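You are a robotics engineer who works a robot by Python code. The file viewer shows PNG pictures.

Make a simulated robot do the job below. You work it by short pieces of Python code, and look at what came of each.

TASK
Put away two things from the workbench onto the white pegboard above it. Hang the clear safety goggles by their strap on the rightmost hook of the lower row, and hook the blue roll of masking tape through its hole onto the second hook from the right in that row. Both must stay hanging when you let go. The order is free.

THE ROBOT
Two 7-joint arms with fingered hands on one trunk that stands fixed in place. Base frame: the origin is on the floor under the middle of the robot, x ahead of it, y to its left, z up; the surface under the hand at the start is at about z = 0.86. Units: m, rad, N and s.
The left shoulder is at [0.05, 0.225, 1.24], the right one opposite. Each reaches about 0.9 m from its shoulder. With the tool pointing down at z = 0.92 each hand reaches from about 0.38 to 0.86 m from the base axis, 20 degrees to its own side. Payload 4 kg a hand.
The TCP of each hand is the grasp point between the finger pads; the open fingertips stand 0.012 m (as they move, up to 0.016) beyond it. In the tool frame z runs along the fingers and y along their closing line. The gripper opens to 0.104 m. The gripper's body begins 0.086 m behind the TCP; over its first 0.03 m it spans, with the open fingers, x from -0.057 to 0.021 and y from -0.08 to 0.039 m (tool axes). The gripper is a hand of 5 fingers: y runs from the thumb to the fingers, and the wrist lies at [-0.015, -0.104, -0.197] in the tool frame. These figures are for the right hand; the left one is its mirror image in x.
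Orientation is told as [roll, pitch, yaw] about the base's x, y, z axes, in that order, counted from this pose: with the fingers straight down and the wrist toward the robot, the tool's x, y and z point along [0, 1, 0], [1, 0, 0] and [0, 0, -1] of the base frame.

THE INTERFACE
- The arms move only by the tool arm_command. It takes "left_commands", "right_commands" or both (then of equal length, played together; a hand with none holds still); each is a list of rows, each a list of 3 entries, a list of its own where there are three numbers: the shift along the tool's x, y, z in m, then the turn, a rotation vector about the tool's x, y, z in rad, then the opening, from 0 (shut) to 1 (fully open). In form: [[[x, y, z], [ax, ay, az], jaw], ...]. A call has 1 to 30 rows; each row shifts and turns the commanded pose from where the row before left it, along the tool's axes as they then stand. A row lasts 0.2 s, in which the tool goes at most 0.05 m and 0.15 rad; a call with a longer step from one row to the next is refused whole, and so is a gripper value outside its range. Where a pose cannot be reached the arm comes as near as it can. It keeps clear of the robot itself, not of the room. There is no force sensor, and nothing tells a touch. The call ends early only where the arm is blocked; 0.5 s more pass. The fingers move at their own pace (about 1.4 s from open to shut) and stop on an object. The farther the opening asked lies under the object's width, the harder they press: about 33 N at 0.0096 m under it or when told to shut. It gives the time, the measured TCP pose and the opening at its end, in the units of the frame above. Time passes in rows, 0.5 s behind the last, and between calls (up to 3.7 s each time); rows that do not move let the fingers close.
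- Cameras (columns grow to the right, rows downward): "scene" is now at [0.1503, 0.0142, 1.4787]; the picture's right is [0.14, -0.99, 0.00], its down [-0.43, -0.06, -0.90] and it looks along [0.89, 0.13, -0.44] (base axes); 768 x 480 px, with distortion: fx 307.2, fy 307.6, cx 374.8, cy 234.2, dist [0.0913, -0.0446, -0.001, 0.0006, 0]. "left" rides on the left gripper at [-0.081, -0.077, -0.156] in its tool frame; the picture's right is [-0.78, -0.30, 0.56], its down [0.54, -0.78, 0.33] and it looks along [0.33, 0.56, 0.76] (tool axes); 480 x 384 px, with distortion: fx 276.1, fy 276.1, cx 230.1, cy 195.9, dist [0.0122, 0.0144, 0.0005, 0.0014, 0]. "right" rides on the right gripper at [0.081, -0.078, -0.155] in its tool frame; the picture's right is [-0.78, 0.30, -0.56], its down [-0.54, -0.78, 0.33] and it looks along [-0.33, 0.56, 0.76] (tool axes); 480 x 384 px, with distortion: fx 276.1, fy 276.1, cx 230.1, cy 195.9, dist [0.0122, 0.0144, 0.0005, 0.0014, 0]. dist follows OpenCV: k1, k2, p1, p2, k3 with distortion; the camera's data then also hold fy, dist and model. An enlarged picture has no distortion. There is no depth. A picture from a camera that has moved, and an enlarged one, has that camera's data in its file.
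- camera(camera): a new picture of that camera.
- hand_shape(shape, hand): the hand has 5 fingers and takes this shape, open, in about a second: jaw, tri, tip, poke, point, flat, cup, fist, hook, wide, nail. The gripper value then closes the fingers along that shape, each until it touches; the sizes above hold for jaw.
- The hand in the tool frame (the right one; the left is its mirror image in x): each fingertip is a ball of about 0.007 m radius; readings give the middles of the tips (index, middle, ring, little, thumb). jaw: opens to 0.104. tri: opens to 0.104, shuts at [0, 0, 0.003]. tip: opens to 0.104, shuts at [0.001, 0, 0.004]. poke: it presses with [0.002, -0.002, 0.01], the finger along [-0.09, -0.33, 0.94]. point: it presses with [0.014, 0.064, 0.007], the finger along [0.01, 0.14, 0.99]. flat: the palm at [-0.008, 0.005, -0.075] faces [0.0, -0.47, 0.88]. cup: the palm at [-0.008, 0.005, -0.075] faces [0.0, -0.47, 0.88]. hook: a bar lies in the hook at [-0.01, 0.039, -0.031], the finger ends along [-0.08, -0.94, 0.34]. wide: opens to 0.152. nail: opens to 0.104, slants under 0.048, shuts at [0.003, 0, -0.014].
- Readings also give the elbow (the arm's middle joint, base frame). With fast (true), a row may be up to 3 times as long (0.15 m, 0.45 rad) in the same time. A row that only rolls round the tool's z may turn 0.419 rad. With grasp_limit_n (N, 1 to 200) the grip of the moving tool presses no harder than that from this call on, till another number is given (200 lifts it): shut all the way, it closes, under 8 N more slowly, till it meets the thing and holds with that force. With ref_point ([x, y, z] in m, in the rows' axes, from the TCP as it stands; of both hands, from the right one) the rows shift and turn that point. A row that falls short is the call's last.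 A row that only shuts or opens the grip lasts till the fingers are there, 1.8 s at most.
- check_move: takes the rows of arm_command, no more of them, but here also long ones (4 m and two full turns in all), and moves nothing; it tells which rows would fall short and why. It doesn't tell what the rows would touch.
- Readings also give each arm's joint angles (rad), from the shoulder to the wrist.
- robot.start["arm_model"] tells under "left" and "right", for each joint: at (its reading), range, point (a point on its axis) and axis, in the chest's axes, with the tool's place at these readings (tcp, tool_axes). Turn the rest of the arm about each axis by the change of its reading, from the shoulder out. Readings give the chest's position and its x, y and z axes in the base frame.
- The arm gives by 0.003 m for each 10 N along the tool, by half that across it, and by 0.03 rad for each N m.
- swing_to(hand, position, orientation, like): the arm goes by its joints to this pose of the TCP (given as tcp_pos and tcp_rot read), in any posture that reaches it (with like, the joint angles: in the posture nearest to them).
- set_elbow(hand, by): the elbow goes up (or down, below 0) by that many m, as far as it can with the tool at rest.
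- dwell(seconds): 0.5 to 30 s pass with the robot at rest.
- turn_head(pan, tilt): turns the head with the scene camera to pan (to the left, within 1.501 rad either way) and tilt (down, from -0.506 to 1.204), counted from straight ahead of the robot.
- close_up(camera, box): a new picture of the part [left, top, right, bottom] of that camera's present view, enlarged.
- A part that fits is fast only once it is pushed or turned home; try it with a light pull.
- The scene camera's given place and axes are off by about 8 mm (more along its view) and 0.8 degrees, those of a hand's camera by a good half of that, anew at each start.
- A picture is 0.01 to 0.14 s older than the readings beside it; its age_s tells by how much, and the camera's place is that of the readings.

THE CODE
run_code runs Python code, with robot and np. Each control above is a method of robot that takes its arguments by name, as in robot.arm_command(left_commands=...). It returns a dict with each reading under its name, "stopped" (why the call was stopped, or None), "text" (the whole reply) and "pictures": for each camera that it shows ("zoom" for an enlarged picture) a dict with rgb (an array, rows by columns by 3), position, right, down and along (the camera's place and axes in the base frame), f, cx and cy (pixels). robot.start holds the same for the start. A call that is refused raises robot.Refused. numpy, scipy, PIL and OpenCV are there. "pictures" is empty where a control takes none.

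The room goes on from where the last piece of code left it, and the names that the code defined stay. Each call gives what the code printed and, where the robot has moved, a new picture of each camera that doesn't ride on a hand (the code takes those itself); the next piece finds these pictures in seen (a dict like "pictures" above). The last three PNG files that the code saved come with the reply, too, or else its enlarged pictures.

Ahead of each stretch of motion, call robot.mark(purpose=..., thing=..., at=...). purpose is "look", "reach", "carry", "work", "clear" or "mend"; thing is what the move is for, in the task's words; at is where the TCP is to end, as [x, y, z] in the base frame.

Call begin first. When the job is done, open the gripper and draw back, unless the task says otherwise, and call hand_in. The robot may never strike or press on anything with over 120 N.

Request:
begin()

```text
The code runs in /workdir/runs/start0.
time_s: 0.0
left_tcp_pos: [0.3742, 0.2683, 1.6549]
left_tcp_rot: [0.0, -0.002, 0.2]
left_grip_width: 0.1036
left_shape: jaw
left_fingertips: [[-0.0056, 0.0578, 0.0029], [0.0114, 0.0596, 0.0033], [0.0276, 0.0597, -0.0008], [0.0427, 0.057, -0.0187], [0.0003, -0.0579, 0.0021]]
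left_joint angles: [2.957, 0.368, -2.058, 0.716, 2.037, -2.011, 0.407]
left_elbow: [0.1203, 0.3307, 1.5669]
right_tcp_pos: [0.3069, -0.0899, 1.6549]
right_tcp_rot: [0.002, -0.003, 0.199]
right_grip_width: 0.1037
right_shape: jaw
right_fingertips: [[0.0059, 0.0585, 0.0034], [-0.0112, 0.059, 0.0042], [-0.0286, 0.0593, 0.0], [-0.0432, 0.057, -0.0183], [0.0003, -0.0584, 0.0012]]
right_joint angles: [2.93, 0.237, -1.672, 0.822, 2.173, -2.011, 0.569]
right_elbow: [0.1241, -0.2918, 1.578]
chest position: [0.0006, 0.0001, 1.2398]
chest axes: [[1.0, 0.0, 0.0], [0.0, 1.0, 0.0], [0.0, 0.0, 1.0]]
head pan, tilt: [0.141, 0.45]
at 0 s; pictures: scene
```

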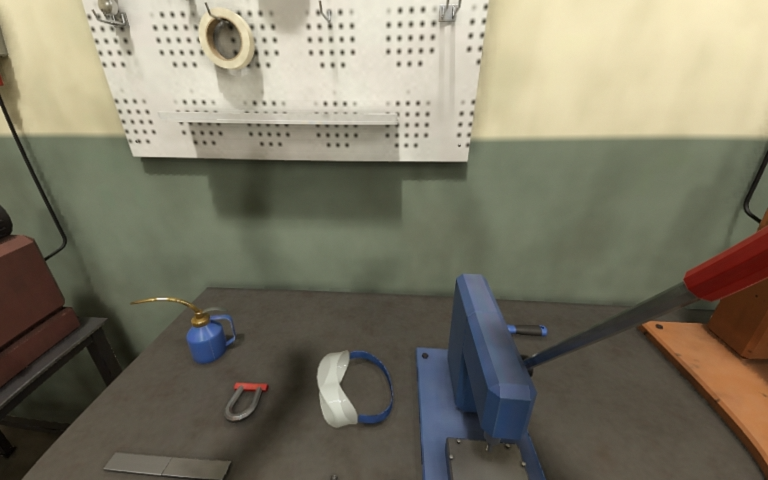

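```python
import pprint
s=robot.start
for k,v in s.items():
    if k=='pictures':
        for c,p in v.items():
            print(c,{kk:(vv if kk!='rgb' else vv.shape) for kk,vv in p.items()})
    elif k!='text': print(k, v)
from PIL import Image
Image.fromarray(s['pictures']['scene']['rgb']).resize((1536,960),Image.LANCZOS).save('s0.png')
```

```text
stopped None
time_s 0.0
left_tcp_pos [0.3742, 0.2683, 1.6549]
left_tcp_rot [0.0, -0.002, 0.2]
left_grip_width 0.1036
left_shape jaw
left_fingertips [[-0.0056, 0.0578, 0.0029], [0.0114, 0.0596, 0.0033], [0.0276, 0.0597, -0.0008], [0.0427, 0.057, -0.0187], [0.0003, -0.0579, 0.0021]]
left_joint angles [2.957, 0.368, -2.058, 0.716, 2.037, -2.011, 0.407]
left_elbow [0.1203, 0.3307, 1.5669]
right_tcp_pos [0.3069, -0.0899, 1.6549]
right_tcp_rot [0.002, -0.003, 0.199]
right_grip_width 0.1037
right_shape jaw
right_fingertips [[0.0059, 0.0585, 0.0034], [-0.0112, 0.059, 0.0042], [-0.0286, 0.0593, 0.0], [-0.0432, 0.057, -0.0183], [0.0003, -0.0584, 0.0012]]
right_joint angles [2.93, 0.237, -1.672, 0.822, 2.173, -2.011, 0.569]
right_elbow [0.1241, -0.2918, 1.578]
chest position [0.0006, 0.0001, 1.2398]
chest axes [[1.0, 0.0, 0.0], [0.0, 1.0, 0.0], [0.0, 0.0, 1.0]]
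head pan, tilt [0.141, 0.45]
scene {'position': array([0.1503, 0.0142, 1.4787]), 'right': array([ 0.1406, -0.9901,  0.    ]), 'down': array([-0.4316, -0.0613, -0.9   ]), 'along': array([ 0.891 ,  0.1266, -0.436 ]), 'f': 307.2, 'cx': 374.8, 'cy': 234.2, 'fy': 307.6, 'dist': array([ 0.0913, -0.0446, -0.001 ,  0.0006,  0.    ]), 'model': 'radial', 'age_s': 0.022, 'rgb': (480, 768, 3)}
right {'position': array([ 0.2139, -0.0251,  1.811 ]), 'right': array([ 0.4437, -0.7019,  0.5571]), 'down': array([-0.6536, -0.6788, -0.3347]), 'along': array([ 0.6131, -0.2157, -0.7599]), 'f': 276.1, 'cx': 230.1, 'cy': 195.9, 'fy': 276.1, 'dist': array([0.0122, 0.0144, 0.0005, 0.0014, 0.    ]), 'model': 'radial', 'age_s': 0.028, 'rgb': (384, 480, 3)}
left {'position': array([0.3149, 0.173 , 1.8101]), 'right': array([-0.1338, -0.8197, -0.557 ]), 'down': array([-0.8666,  0.3694, -0.3354]), 'along': array([ 0.4807,  0.4378, -0.7597]), 'f': 276.1, 'cx': 230.1, 'cy': 195.9, 'fy': 276.1, 'dist': array([0.0122, 0.0144, 0.0005, 0.0014, 0.    ]), 'model': 'radial', 'age_s': 0.027, 'rgb': (384, 480, 3)}
arm_model {'left': {'at': [2.95676, 0.36757, -2.05809, 0.71524, 2.0361, -2.0101, 0.40631], 'range': [[-1.15192, 2.96706], [-0.40143, 2.56563], [-2.56563, 2.56563], [0.03491, 2.51327], [-2.86234, 2.86234], [-2.00713, 2.00713], [-3.00197, 3.00197]], 'point': [[0.05, 0.155, 0.0], [0.05, 0.225, 0.0], [0.068, 0.2627, 0.0963], [0.1204, 0.3343, 0.3256], [0.1644, 0.323, 0.423], [0.2698, 0.2625, 0.6117], [0.3023, 0.2691, 0.5678]], 'axis': [[0.0, -1.0, 0.0], [-0.983, 0.0, 0.1838], [-0.1715, -0.3593, -0.9173], [0.8376, 0.437, -0.3278], [-0.4696, 0.2694, -0.8408], [-0.1264, -0.963, -0.238], [-0.5912, -0.1195, 0.7976]], 'slides': [False, False, False, False, False, False, False], 'tcp': [0.3755, 0.2685, 0.4146], 'tool_axes':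 [[-0.1987, 0.9801, -0.0004], [0.9801, 0.1987, 0.0016], [0.0017, 0.0, -1.0]]}, 'right': {'at': [2.92971, 0.23824, -1.67237, 0.82153, 2.17346, -2.0101, 0.56915], 'range': [[-1.15192, 2.96706], [-0.40143, 2.56563], [-2.56563, 2.56563], [0.03491, 2.51327], [-2.86234, 2.86234], [-2.00713, 2.00713], [-3.00197, 3.00197]], 'point': [[0.05, -0.155, 0.0], [0.05, -0.225, 0.0], [0.0715, -0.2498, 0.0998], [0.1245, -0.2883, 0.3367], [0.1517, -0.2471, 0.4322], [0.2073, -0.1244, 0.6116], [0.2398, -0.1177, 0.5677]], 'axis': [[0.0, -1.0, 0.0], [0.9776, 0.0, -0.2103], [0.2044, -0.236, 0.95], [-0.9676, 0.0985, 0.2326], [0.2479, 0.547, 0.7996], [0.5885, -0.7406, 0.3243], [0.5911, 0.1205, -0.7975]], 'slides': [False, False, False, False, False, False, False], 'tcp': [0.307, -0.0887, 0.4146], 'tool_axes': [[-0.1984, 0.9801, 0.001], [0.9801, 0.1984, 0.0018], [0.0016, 0.0013, -1.0]]}}
at 0 s; pictures: s0.png
```

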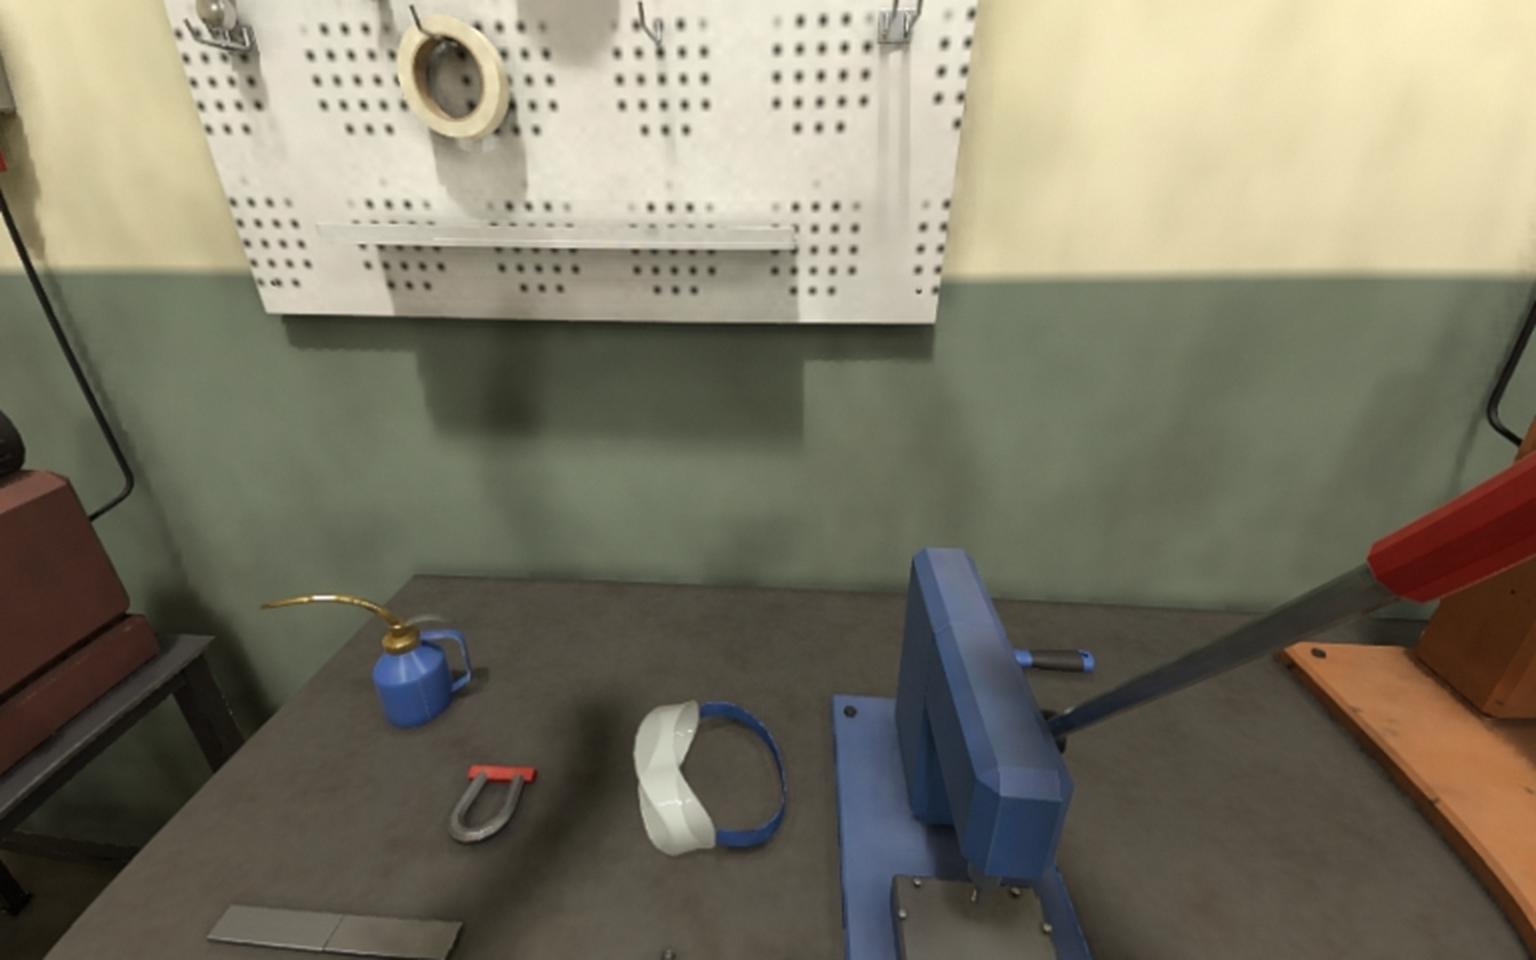

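```python
for c in ['left','right']:
    Image.fromarray(s['pictures'][c]['rgb']).resize((960,768),Image.LANCZOS).save(f's0_{c}.png')
```

```text
at 0 s; pictures: s0_left.png, s0_right.png
```

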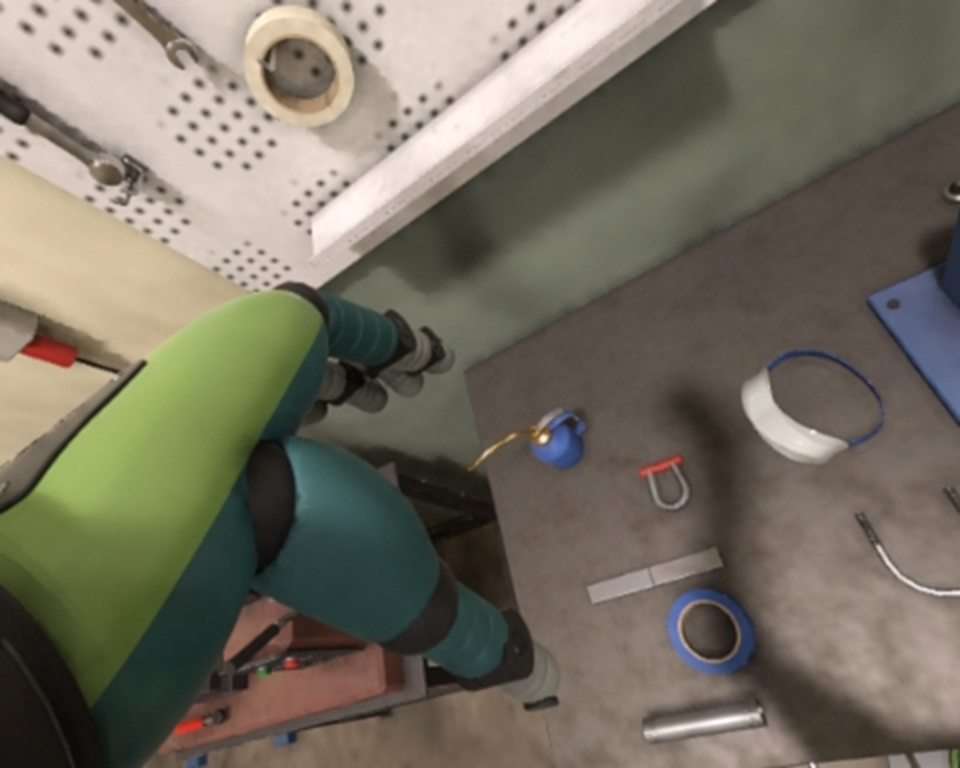

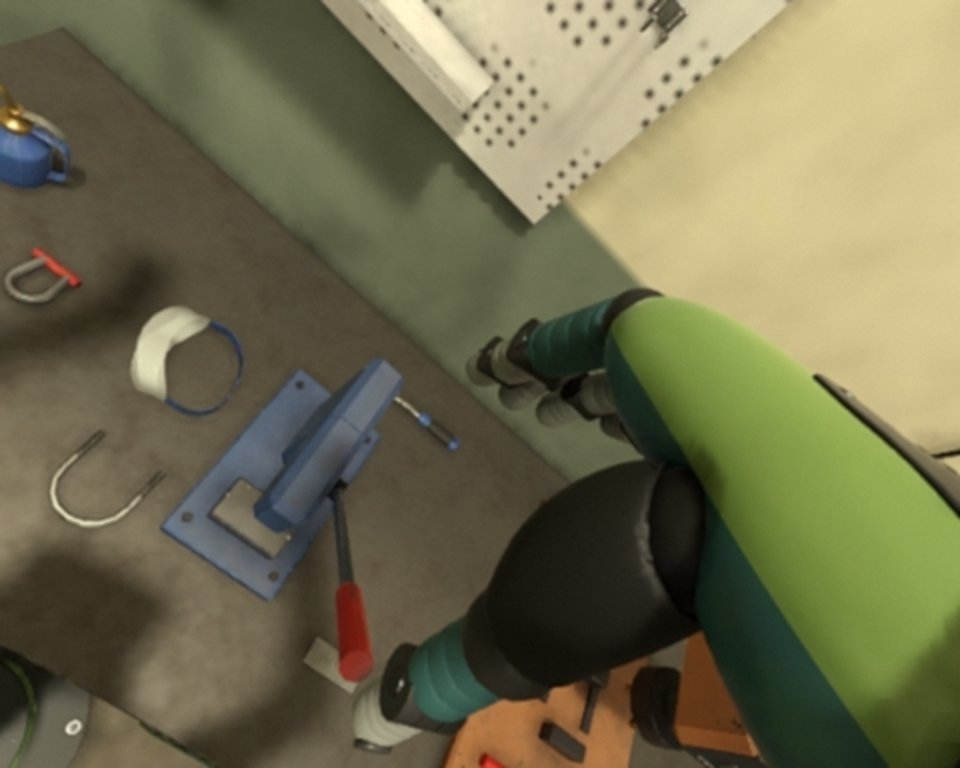

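```python
import cv2, json
from scipy.spatial.transform import Rotation as Rot
PICS={}
def save(p,name,scale=1):
    PICS[name]=p
    im=Image.fromarray(p['rgb'])
    if scale!=1: im=im.resize((int(im.width*scale),int(im.height*scale)),Image.LANCZOS)
    im.save(name+'.png')
def zoom(cam,box,name):
    r=robot.close_up(camera=cam,box=box)
    p=r['pictures']['zoom']; save(p,name)
    print(name,p['rgb'].shape,{k:v for k,v in p.items() if k in('f','fy','cx','cy')})
    return p
def ray(p,u,v):
    if isinstance(p,str): p=PICS[p]
    fx=p['f'];fy=p.get('fy',fx)
    K=np.array([[fx,0,p['cx']],[0,fy,p['cy']],[0,0,1.]])
    d=p.get('dist',None)
    if d is None: x,y=(u-p['cx'])/fx,(v-p['cy'])/fy
    else: x,y=cv2.undistortPointsIter(np.array([[[u,v]]],float),K,np.array(d,float),None,None,(3,100,1e-9))[0,0]
    w=x*np.array(p['right'])+y*np.array(p['down'])+np.array(p['along'])
    return np.array(p['position']),w/np.linalg.norm(w)
def onz(p,u,v,z):
    o,d=ray(p,u,v); return o+d*(z-o[2])/d[2]
def proj(p,X):
    if isinstance(p,str): p=PICS[p]
    X=np.atleast_2d(X).astype(float)
    R=np.array([p['right'],p['down'],p['along']])
    c=(X-np.array(p['position']))@R.T
    fx=p['f'];fy=p.get('fy',fx)
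    K=np.array([[fx,0,p['cx']],[0,fy,p['cy']],[0,0,1.]])
    d=p.get('dist',None)
    return cv2.projectPoints(c,np.zeros(3),np.zeros(3),K,np.zeros(5) if d is None else np.array(d,float))[0][:,0]
def tri(*obs):
    A=np.zeros((3,3));b=np.zeros(3);rs=[]
    for p,u,v in obs:
        o,d=ray(p,u,v);M=np.eye(3)-np.outer(d,d);A+=M;b+=M@o;rs.append((o,M))
    X=np.linalg.solve(A,b)
    return X,[round(float(np.linalg.norm(M@(X-o))),4) for o,M in rs]
np.set_printoptions(precision=4,suppress=True)
for c in ['scene','left','right']: PICS['s0_'+c]=s['pictures'][c]
zoom('scene',[290,330,418,440],'g0');
zoom('scene',[300,0,492,100],'h0');
zoom('left',[300,150,460,360],'l0');
```

```text
g0 (480, 768, 3) {'f': 1400.5, 'cx': 477.2, 'cy': -430.8}
h0 (480, 768, 3) {'f': 1257.5, 'cx': 300.3, 'cy': 968.0}
l0 (384, 480, 3) {'f': 508.5, 'cx': 28.3, 'cy': 84.4}
at 0 s; pictures: g0.png, h0.png, l0.png
```

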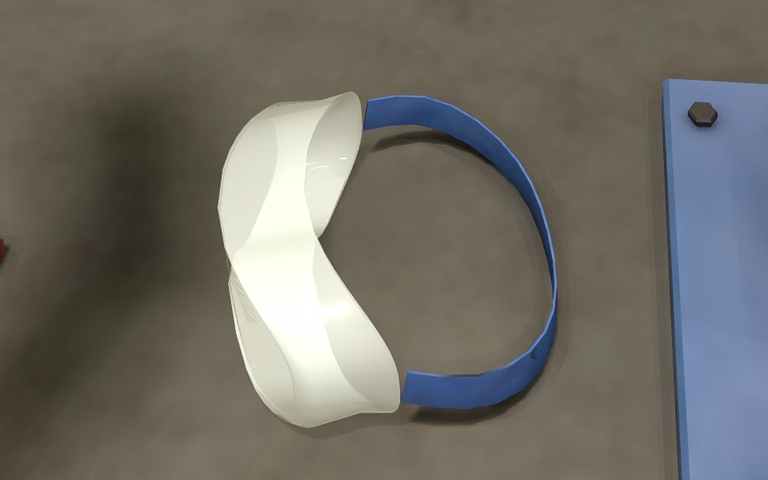

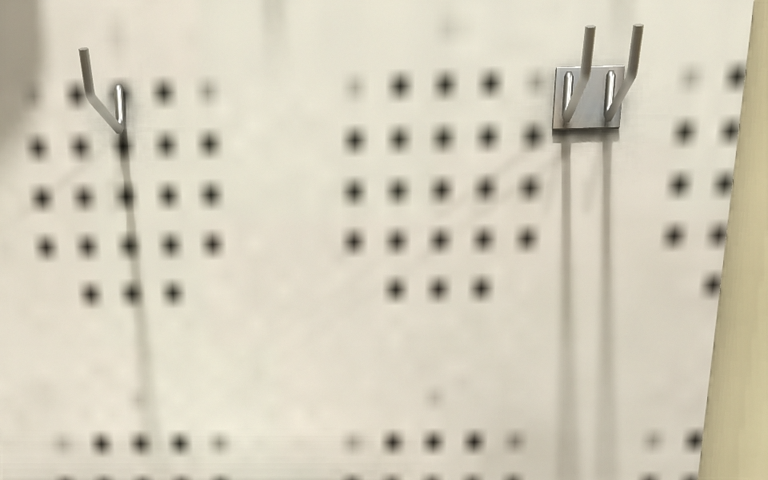

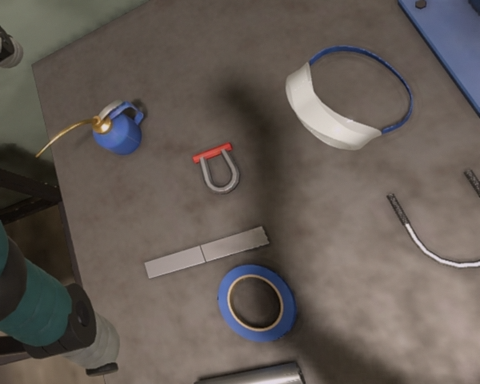

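```python
zoom('scene',[390,0,518,80],'h0r');
zoom('right',[290,0,370,64],'h0r_R');
zoom('scene',[260,0,388,80],'h0s');
```

```text
h0r (480, 768, 3) {'f': 1903.1, 'cx': -90.3, 'cy': 1399.1}
h0r_R (384, 480, 3) {'f': 1671.6, 'cx': -357.9, 'cy': 1174.4}
h0s (480, 768, 3) {'f': 1893.5, 'cx': 688.5, 'cy': 1395.2}
at 0 s; pictures: h0r.png, h0r_R.png, h0s.png
```

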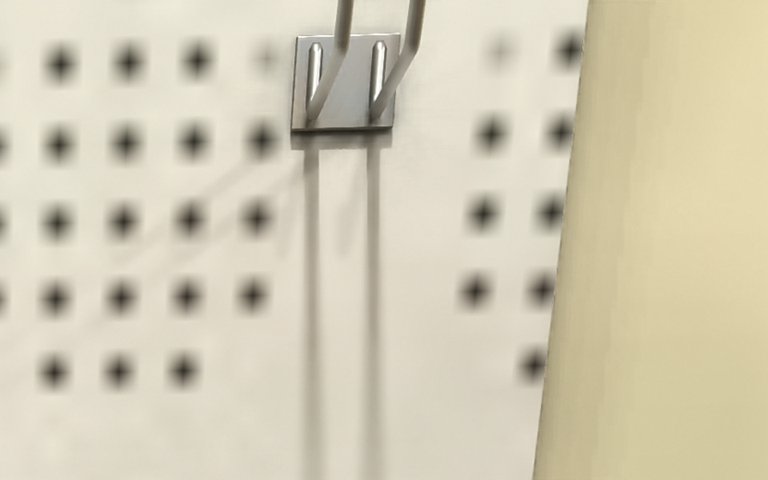

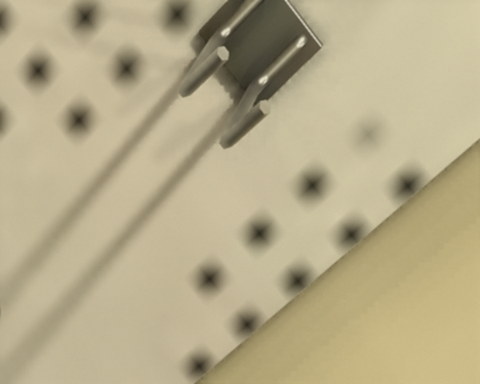

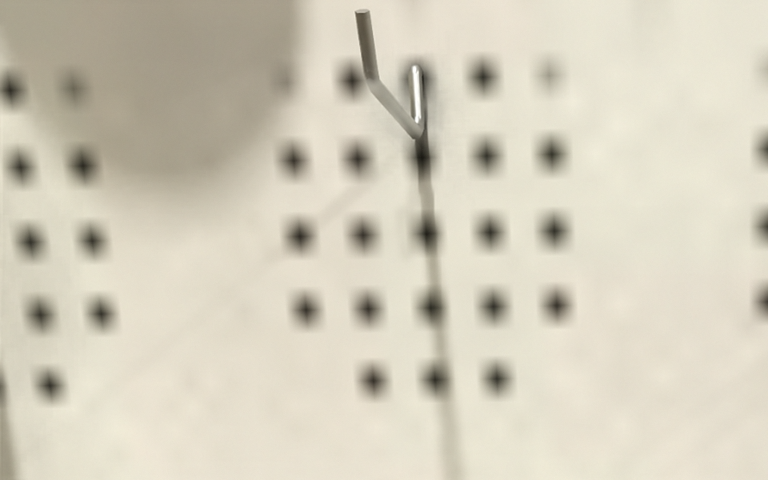

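```python
robot.mark(purpose="look",thing="white pegboard",at=[0.3742,0.2683,1.6549])
r=robot.turn_head(pan=0.141,tilt=0.0)
print(r['text'])
p=robot.camera(camera='scene')['pictures']['scene']; save(p,'up',2)
print({k:v for k,v in p.items() if k!='rgb'})
```

```text
time_s: 1.3
left_tcp_pos: [0.3743, 0.2682, 1.6549]
left_tcp_rot: [0.0, -0.002, 0.2]
left_grip_width: 0.1036
left_shape: jaw
left_fingertips: [[-0.0056, 0.0578, 0.0029], [0.0114, 0.0596, 0.0033], [0.0276, 0.0597, -0.0008], [0.0427, 0.057, -0.0187], [0.0003, -0.0579, 0.0021]]
left_joint angles: [2.957, 0.368, -2.058, 0.716, 2.037, -2.011, 0.407]
left_elbow: [0.1203, 0.3307, 1.5669]
right_tcp_pos: [0.3069, -0.0899, 1.6548]
right_tcp_rot: [0.002, -0.003, 0.199]
right_grip_width: 0.1037
right_shape: jaw
right_fingertips: [[0.0059, 0.0585, 0.0034], [-0.0112, 0.059, 0.0042], [-0.0286, 0.0593, 0.0], [-0.0432, 0.057, -0.0183], [0.0003, -0.0584, 0.0012]]
right_joint angles: [2.93, 0.237, -1.672, 0.822, 2.173, -2.011, 0.569]
right_elbow: [0.1272, -0.288, 1.5783]
chest position: [0.0006, 0.0001, 1.2398]
chest axes: [[1.0, 0.0, 0.0], [0.0, 1.0, 0.0], [0.0, 0.0, 1.0]]
head pan, tilt: [0.141, 0.0]
{'position': array([0.1494, 0.0141, 1.5251]), 'right': array([ 0.1406, -0.9901,  0.    ]), 'down': array([ 0.0008,  0.0001, -1.    ]), 'along': array([0.9901, 0.1406, 0.0008]), 'f': 307.2, 'cx': 374.8, 'cy': 234.2, 'fy': 307.6, 'dist': array([ 0.0913, -0.0446, -0.001 ,  0.0006,  0.    ]), 'model': 'radial', 'age_s': 0.052}
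at 1 s; pictures: scene, up.png
```

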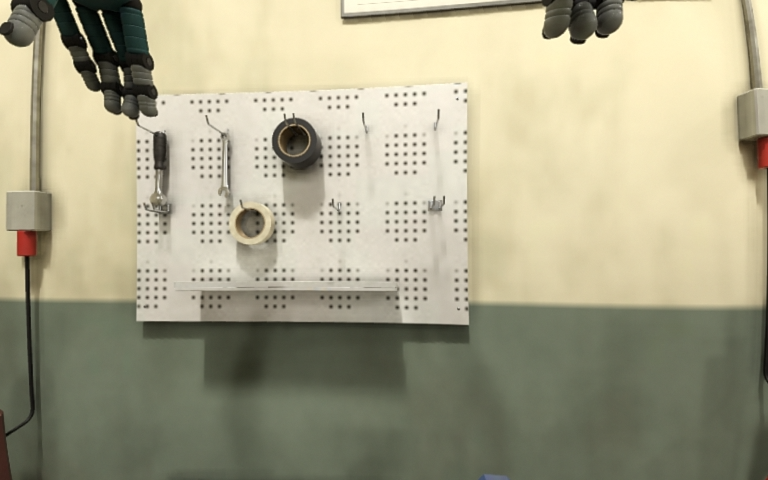

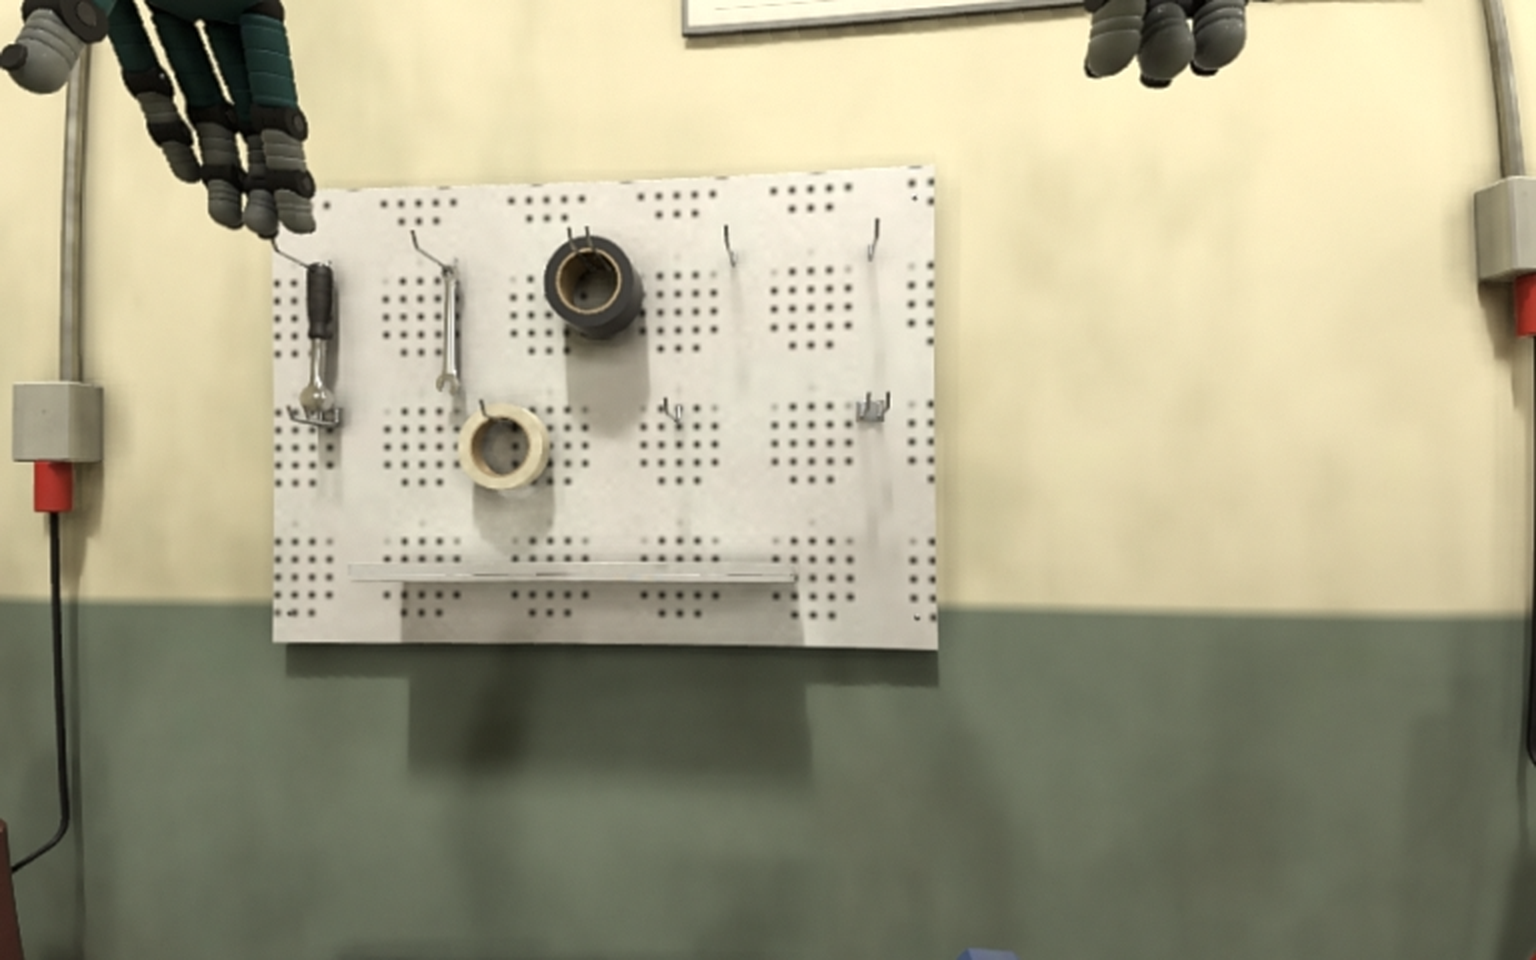

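```python
zoom('scene',[372,165,500,245],'h1r');
zoom('scene',[272,165,400,245],'h1s');
zoom('scene',[300,180,556,340],'h1w');
```

```text
h1r (480, 768, 3) {'f': 1853.7, 'cx': 19.8, 'cy': 414.6}
h1s (480, 768, 3) {'f': 1853.7, 'cx': 615.3, 'cy': 414.6}
h1w (480, 768, 3) {'f': 931.5, 'cx': 229.1, 'cy': 163.1}
at 1 s; pictures: h1r.png, h1s.png, h1w.png
```

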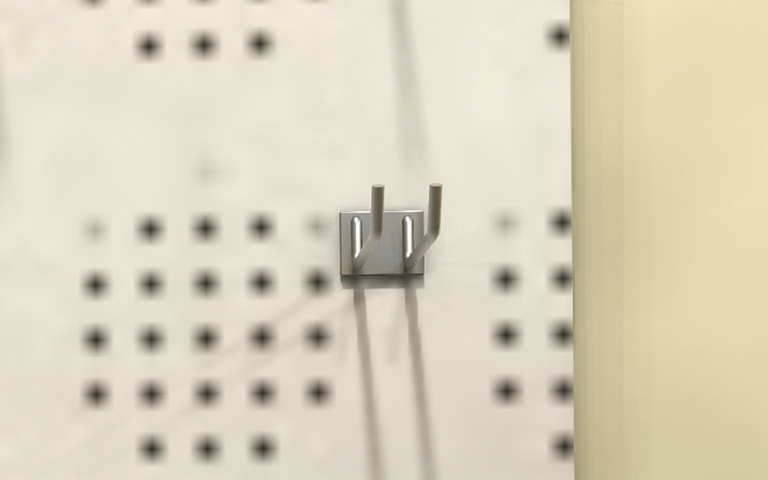

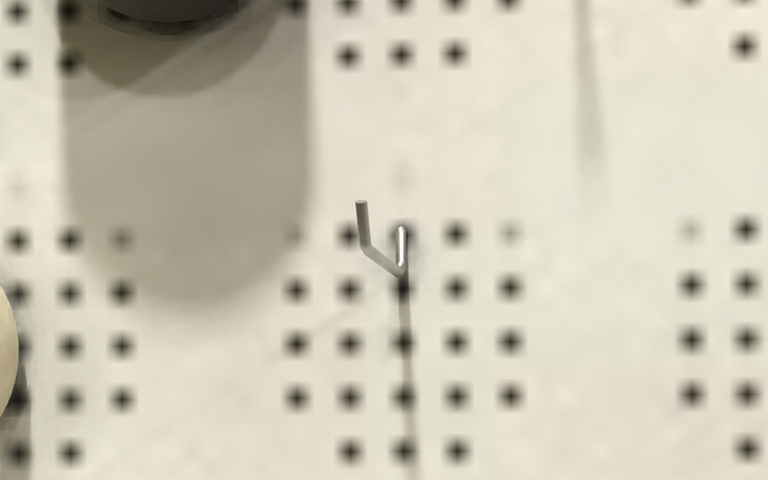

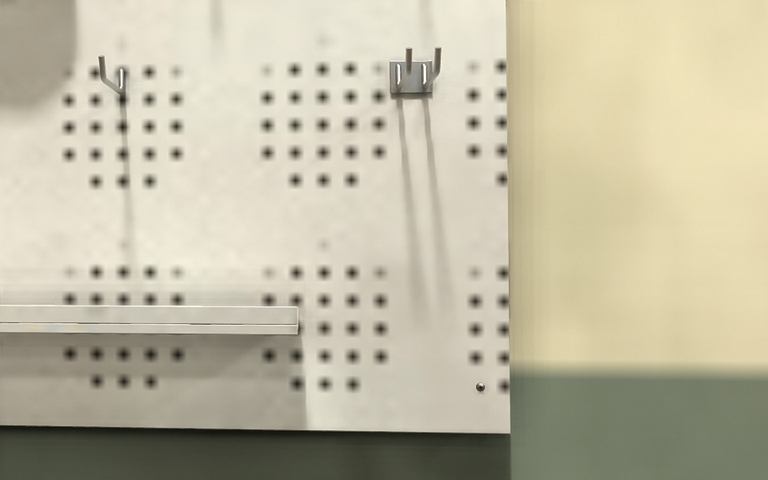

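```python
print('tipL',tri(('h1r',378,186),('h0r_R',222,53)), tri(('h1r',378,186),('h0',590,27)))
print('tipR',tri(('h1r',436,185),('h0r_R',264,106)), tri(('h1r',436,185),('h0',639,26)))
print('bendL',tri(('h1r',377,232),('h0r_R',185,92)),tri(('h1r',377,232),('h0r',343,48)))
print('bendR',tri(('h1r',435,231),('h0r_R',226,142)),tri(('h1r',435,231),('h0r',414,46)))
print('rootR',tri(('h1r',408,265),('h0r_R',260,85)),tri(('h1r',408,265),('h0r',376,118)))
print('plate TR',tri(('h1r',424,210),('h0r_R',323,45)),tri(('h1r',424,210),('h0r',401,33)))
print('S tip',tri(('h1s',361,202),('h0s',363,11)))
print('S bend',tri(('h1s',365,247),('h0s',372,80)))
print('S root',tri(('h1s',402,273),('h0s',417,131)))
print('board corner BR',tri(('up',469,325),('s0_right',267,112)),tri(('up',469,325),('s0_scene',467.5,161.5)))
print('board corner BL',tri(('up',136.5,321),('s0_scene',133,156.5)))
print('shelf L front top',tri(('up',174.5,282.5),('s0_left',156,116)))
# tape
for z in (0.86,0.885,0.91): print(onz('l0',256,301,z))
print('goggles',tri(('g0',366,100),('l0',309,63)),tri(('g0',408,372),('l0',381,130)))
```

```text
tipL (array([ 0.9002, -0.0253,  1.6165]), [0.002, 0.002]) (array([ 0.8246, -0.0177,  1.6073]), [0.0018, 0.0018])
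tipR (array([ 0.901 , -0.0479,  1.6166]), [0.0019, 0.0019]) (array([ 0.8281, -0.0385,  1.6078]), [0.0017, 0.0017])
bendL (array([ 0.9064, -0.0254,  1.5988]), [0.0021, 0.0021]) (array([ 0.8362, -0.0182,  1.592 ]), [0.0016, 0.0016])
bendR (array([ 0.9074, -0.0479,  1.599 ]), [0.0018, 0.0018]) (array([ 0.8364, -0.0387,  1.5921]), [0.0017, 0.0017])
rootR (array([ 0.9973, -0.0439,  1.5926]), [0.0025, 0.0025]) (array([ 0.9242, -0.035 ,  1.5869]), [0.0016, 0.0016])
plate TR (array([ 0.9957, -0.0503,  1.6171]), [0.002, 0.002]) (array([ 0.908 , -0.0399,  1.6075]), [0.002, 0.002])
S tip (array([0.8263, 0.2082, 1.6056]), [0.0013, 0.0013])
S bend (array([0.832 , 0.2083, 1.5892]), [0.0013, 0.0013])
S root (array([0.8841, 0.2081, 1.5832]), [0.002, 0.002])
board corner BR (array([ 0.9948, -0.1167,  1.2873]), [0.001, 0.001]) (array([ 0.8886, -0.0976,  1.3172]), [0.0018, 0.0018])
board corner BL (array([0.8808, 0.7442, 1.3002]), [0.0018, 0.0018])
shelf L front top (array([0.8952, 0.6186, 1.4066]), [0.024, 0.024])
[0.3575 0.3611 0.86  ]
[0.3564 0.3562 0.885 ]
[0.3553 0.3512 0.91  ]
goggles (array([0.7031, 0.1503, 0.8821]), [0.0045, 0.0045]) (array([0.5597, 0.0995, 0.8713]), [0.0051, 0.0051])
at 1 s; pictures: none, as the robot has not moved
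```

```python
def zq(cam,box,name):
    r=robot.close_up(camera=cam,box=box)
    PICS[name]=r['pictures']['zoom']; return PICS[name]
zq('scene',[110,70,510,335],'upB')
zq('left',[0,0,300,200],'lB')
zq('right',[150,0,420,130],'rB')
for n in ['upB','lB','rB']: save(PICS[n],n,2)
```

```text
at 1 s; pictures: upB.png, lB.png, rB.png
```

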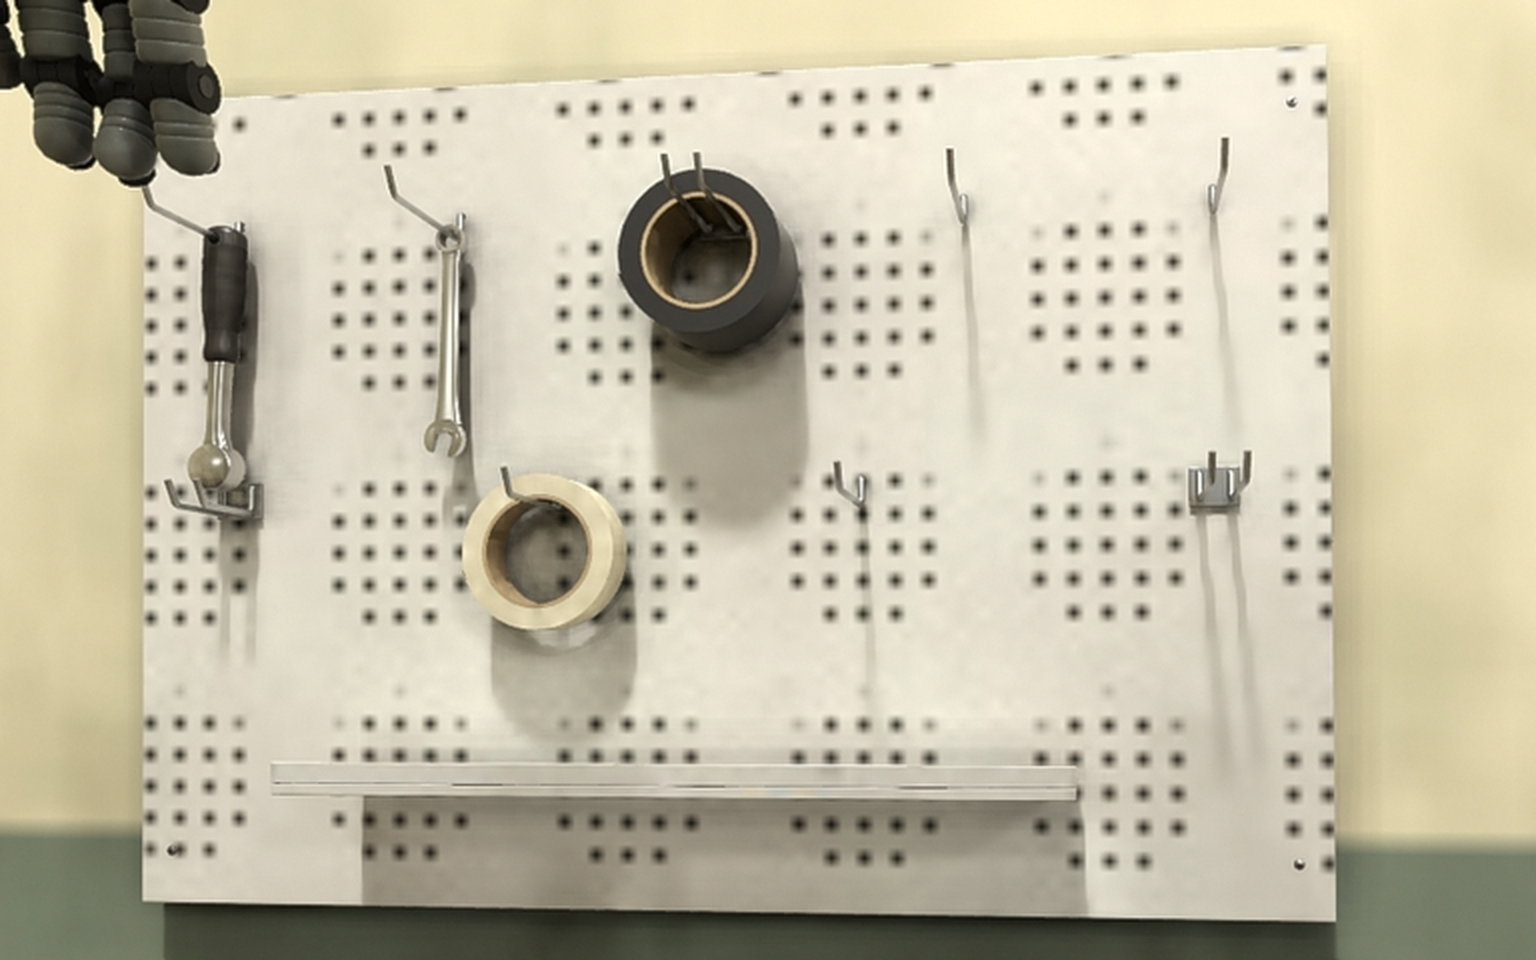

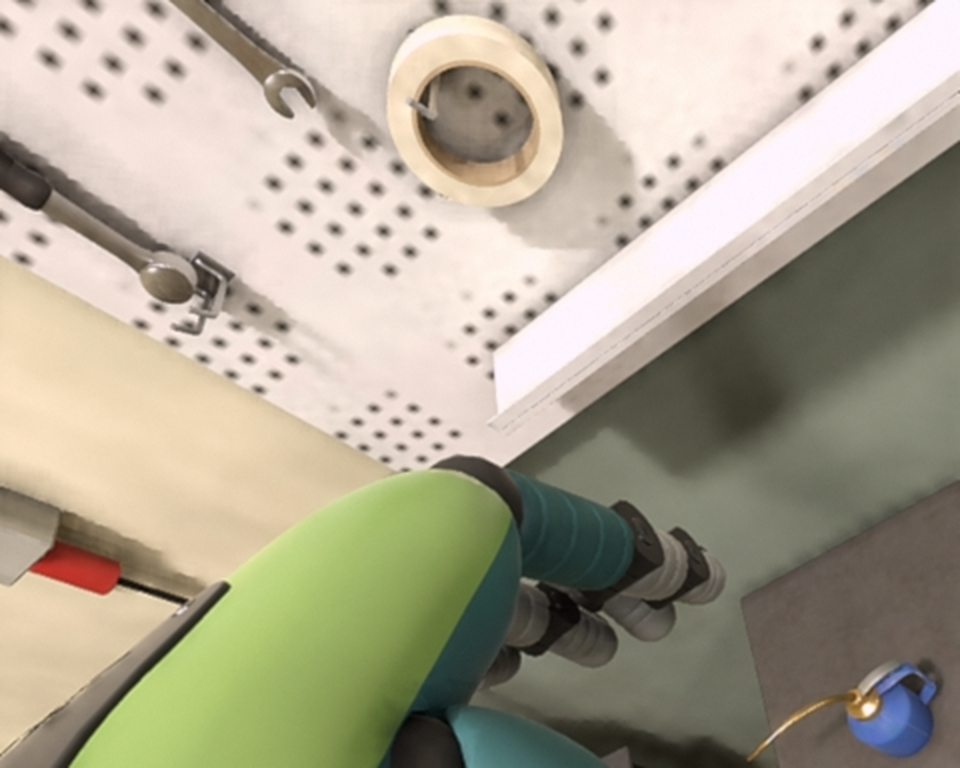

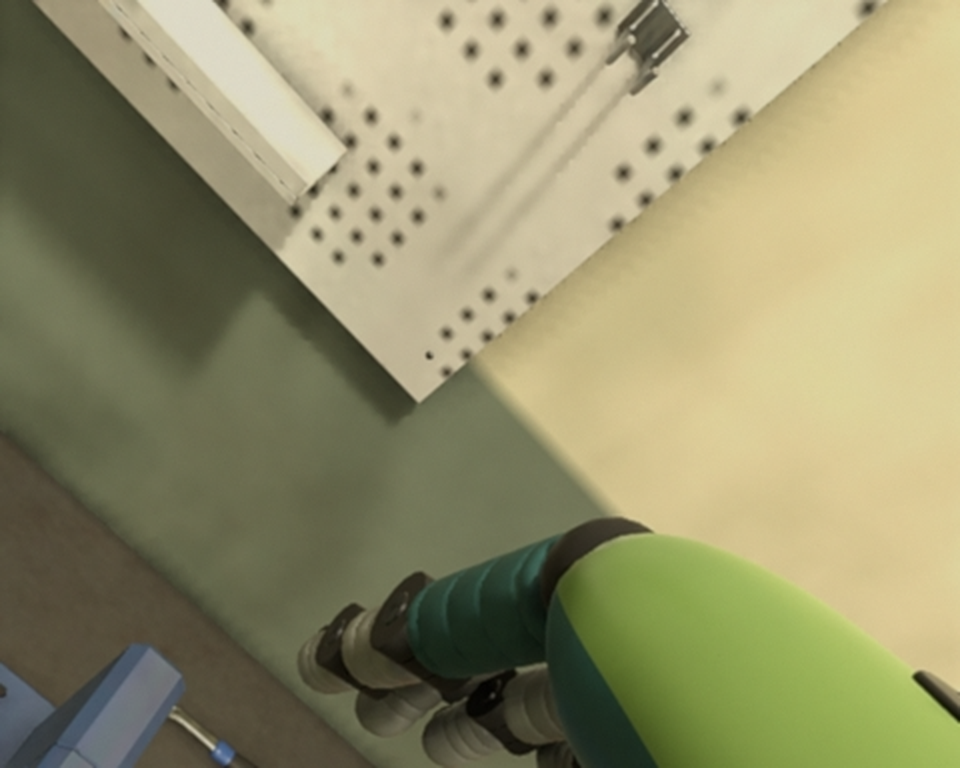

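```python
robot.mark(purpose="look",thing="blue roll of masking tape and safety goggles",at=[0.3742,0.2683,1.6549])
r=robot.turn_head(pan=0.4,tilt=0.95)
p=robot.camera(camera='scene')['pictures']['scene']; save(p,'dn',2)
print({k:v for k,v in p.items() if k!='rgb'})
```

```text
{'position': array([0.1227, 0.0306, 1.4329]), 'right': array([ 0.3885, -0.9214,  0.    ]), 'down': array([-0.7485, -0.3156, -0.5833]), 'along': array([ 0.5375,  0.2266, -0.8123]), 'f': 307.2, 'cx': 374.8, 'cy': 234.2, 'fy': 307.6, 'dist': array([ 0.0913, -0.0446, -0.001 ,  0.0006,  0.    ]), 'model': 'radial', 'age_s': 0.043}
at 3 s; pictures: scene, dn.png
```

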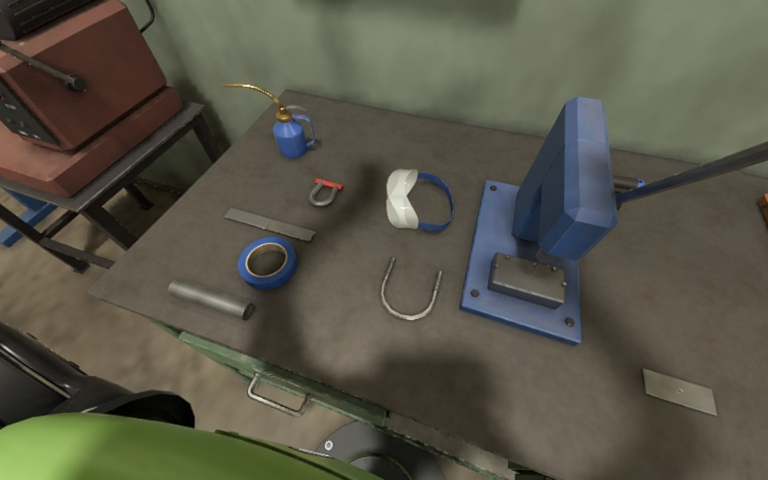

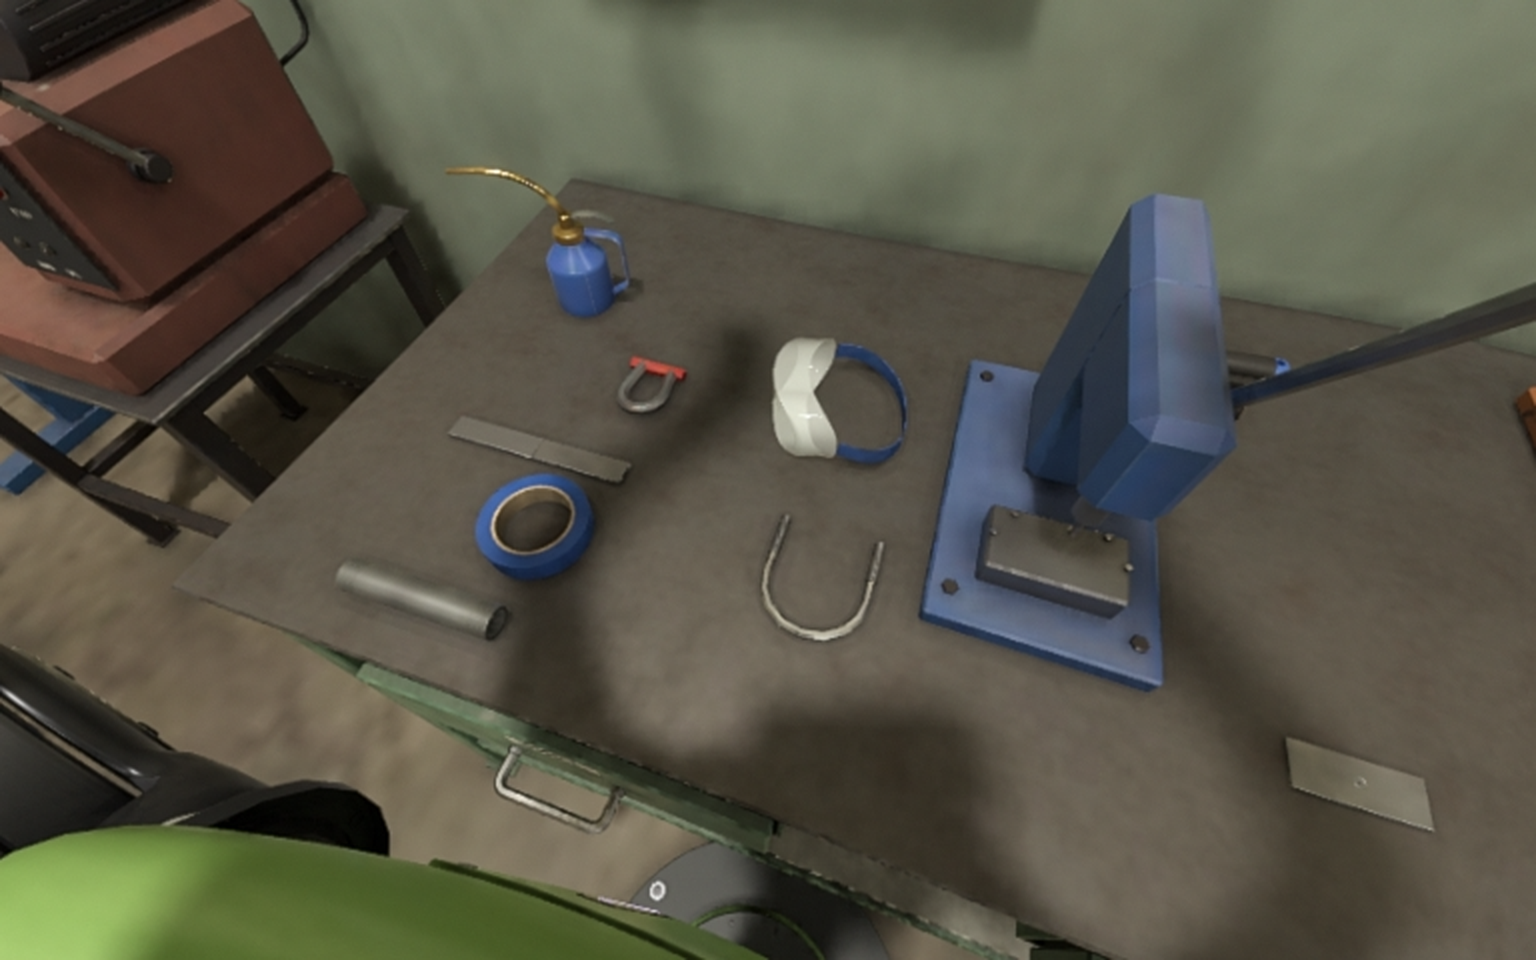

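```python
zoom('scene',[204,222,332,302],'t2');
zoom('scene',[356,160,484,240],'g2');
zq('left',[350,165,460,245],'gL'); save(PICS['gL'],'gL',2)
```

```text
t2 (480, 768, 3) {'f': 1853.7, 'cx': 1016.2, 'cy': 73.3}
g2 (480, 768, 3) {'f': 1855.8, 'cx': 114.5, 'cy': 444.8}
at 3 s; pictures: t2.png, g2.png, gL.png
```

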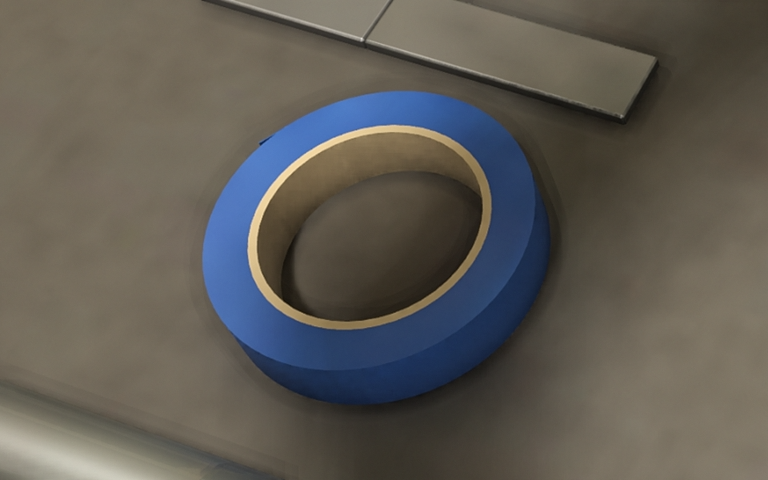

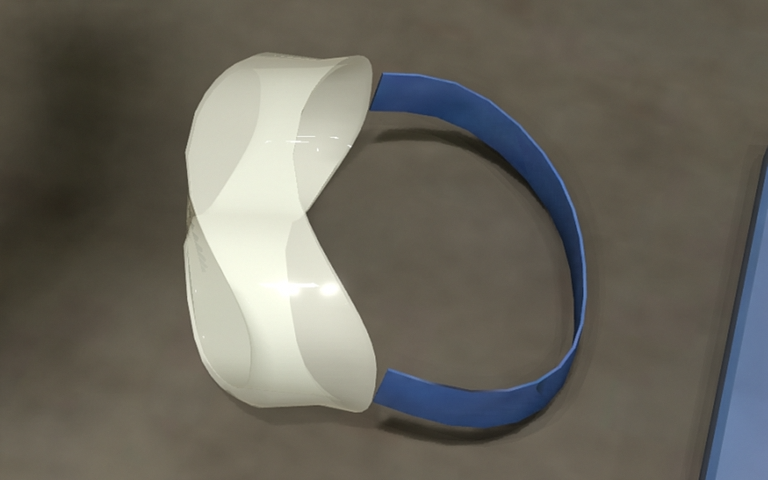

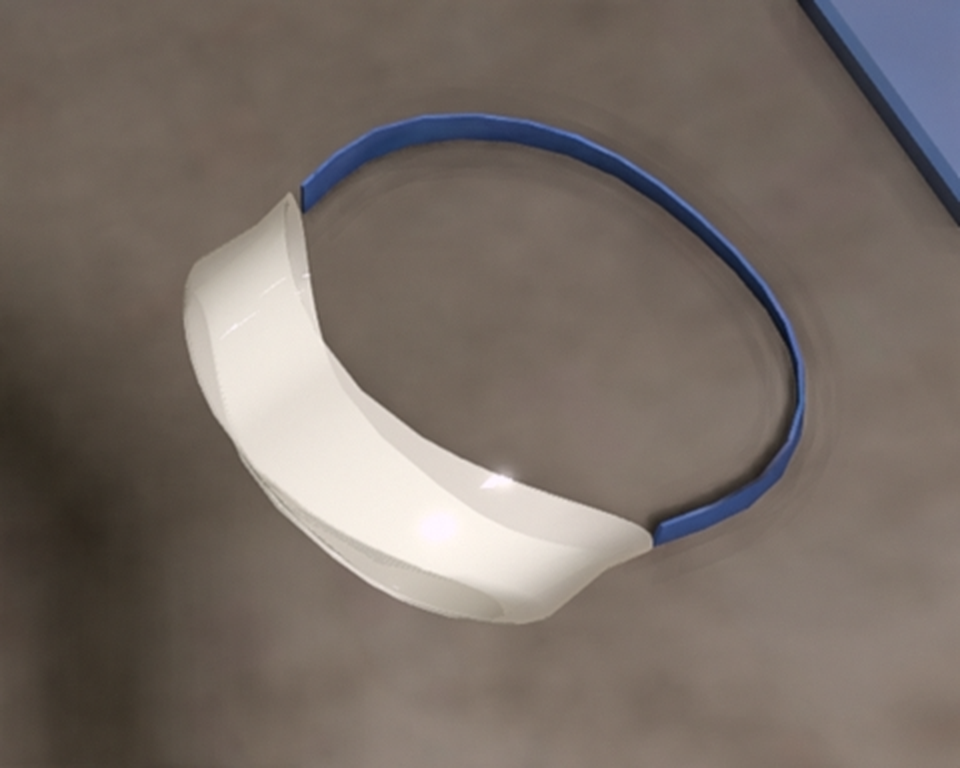

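```python
zq('right',[50,145,140,217],'gR'); save(PICS['gR'],'gR',2)
zq('left',[315,283,395,347],'tL'); save(PICS['tL'],'tL',2)
zq('scene',[150,70,630,370],'dnB'); save(PICS['dnB'],'dnB',2)
```

```text
at 3 s; pictures: gR.png, tL.png, dnB.png
```

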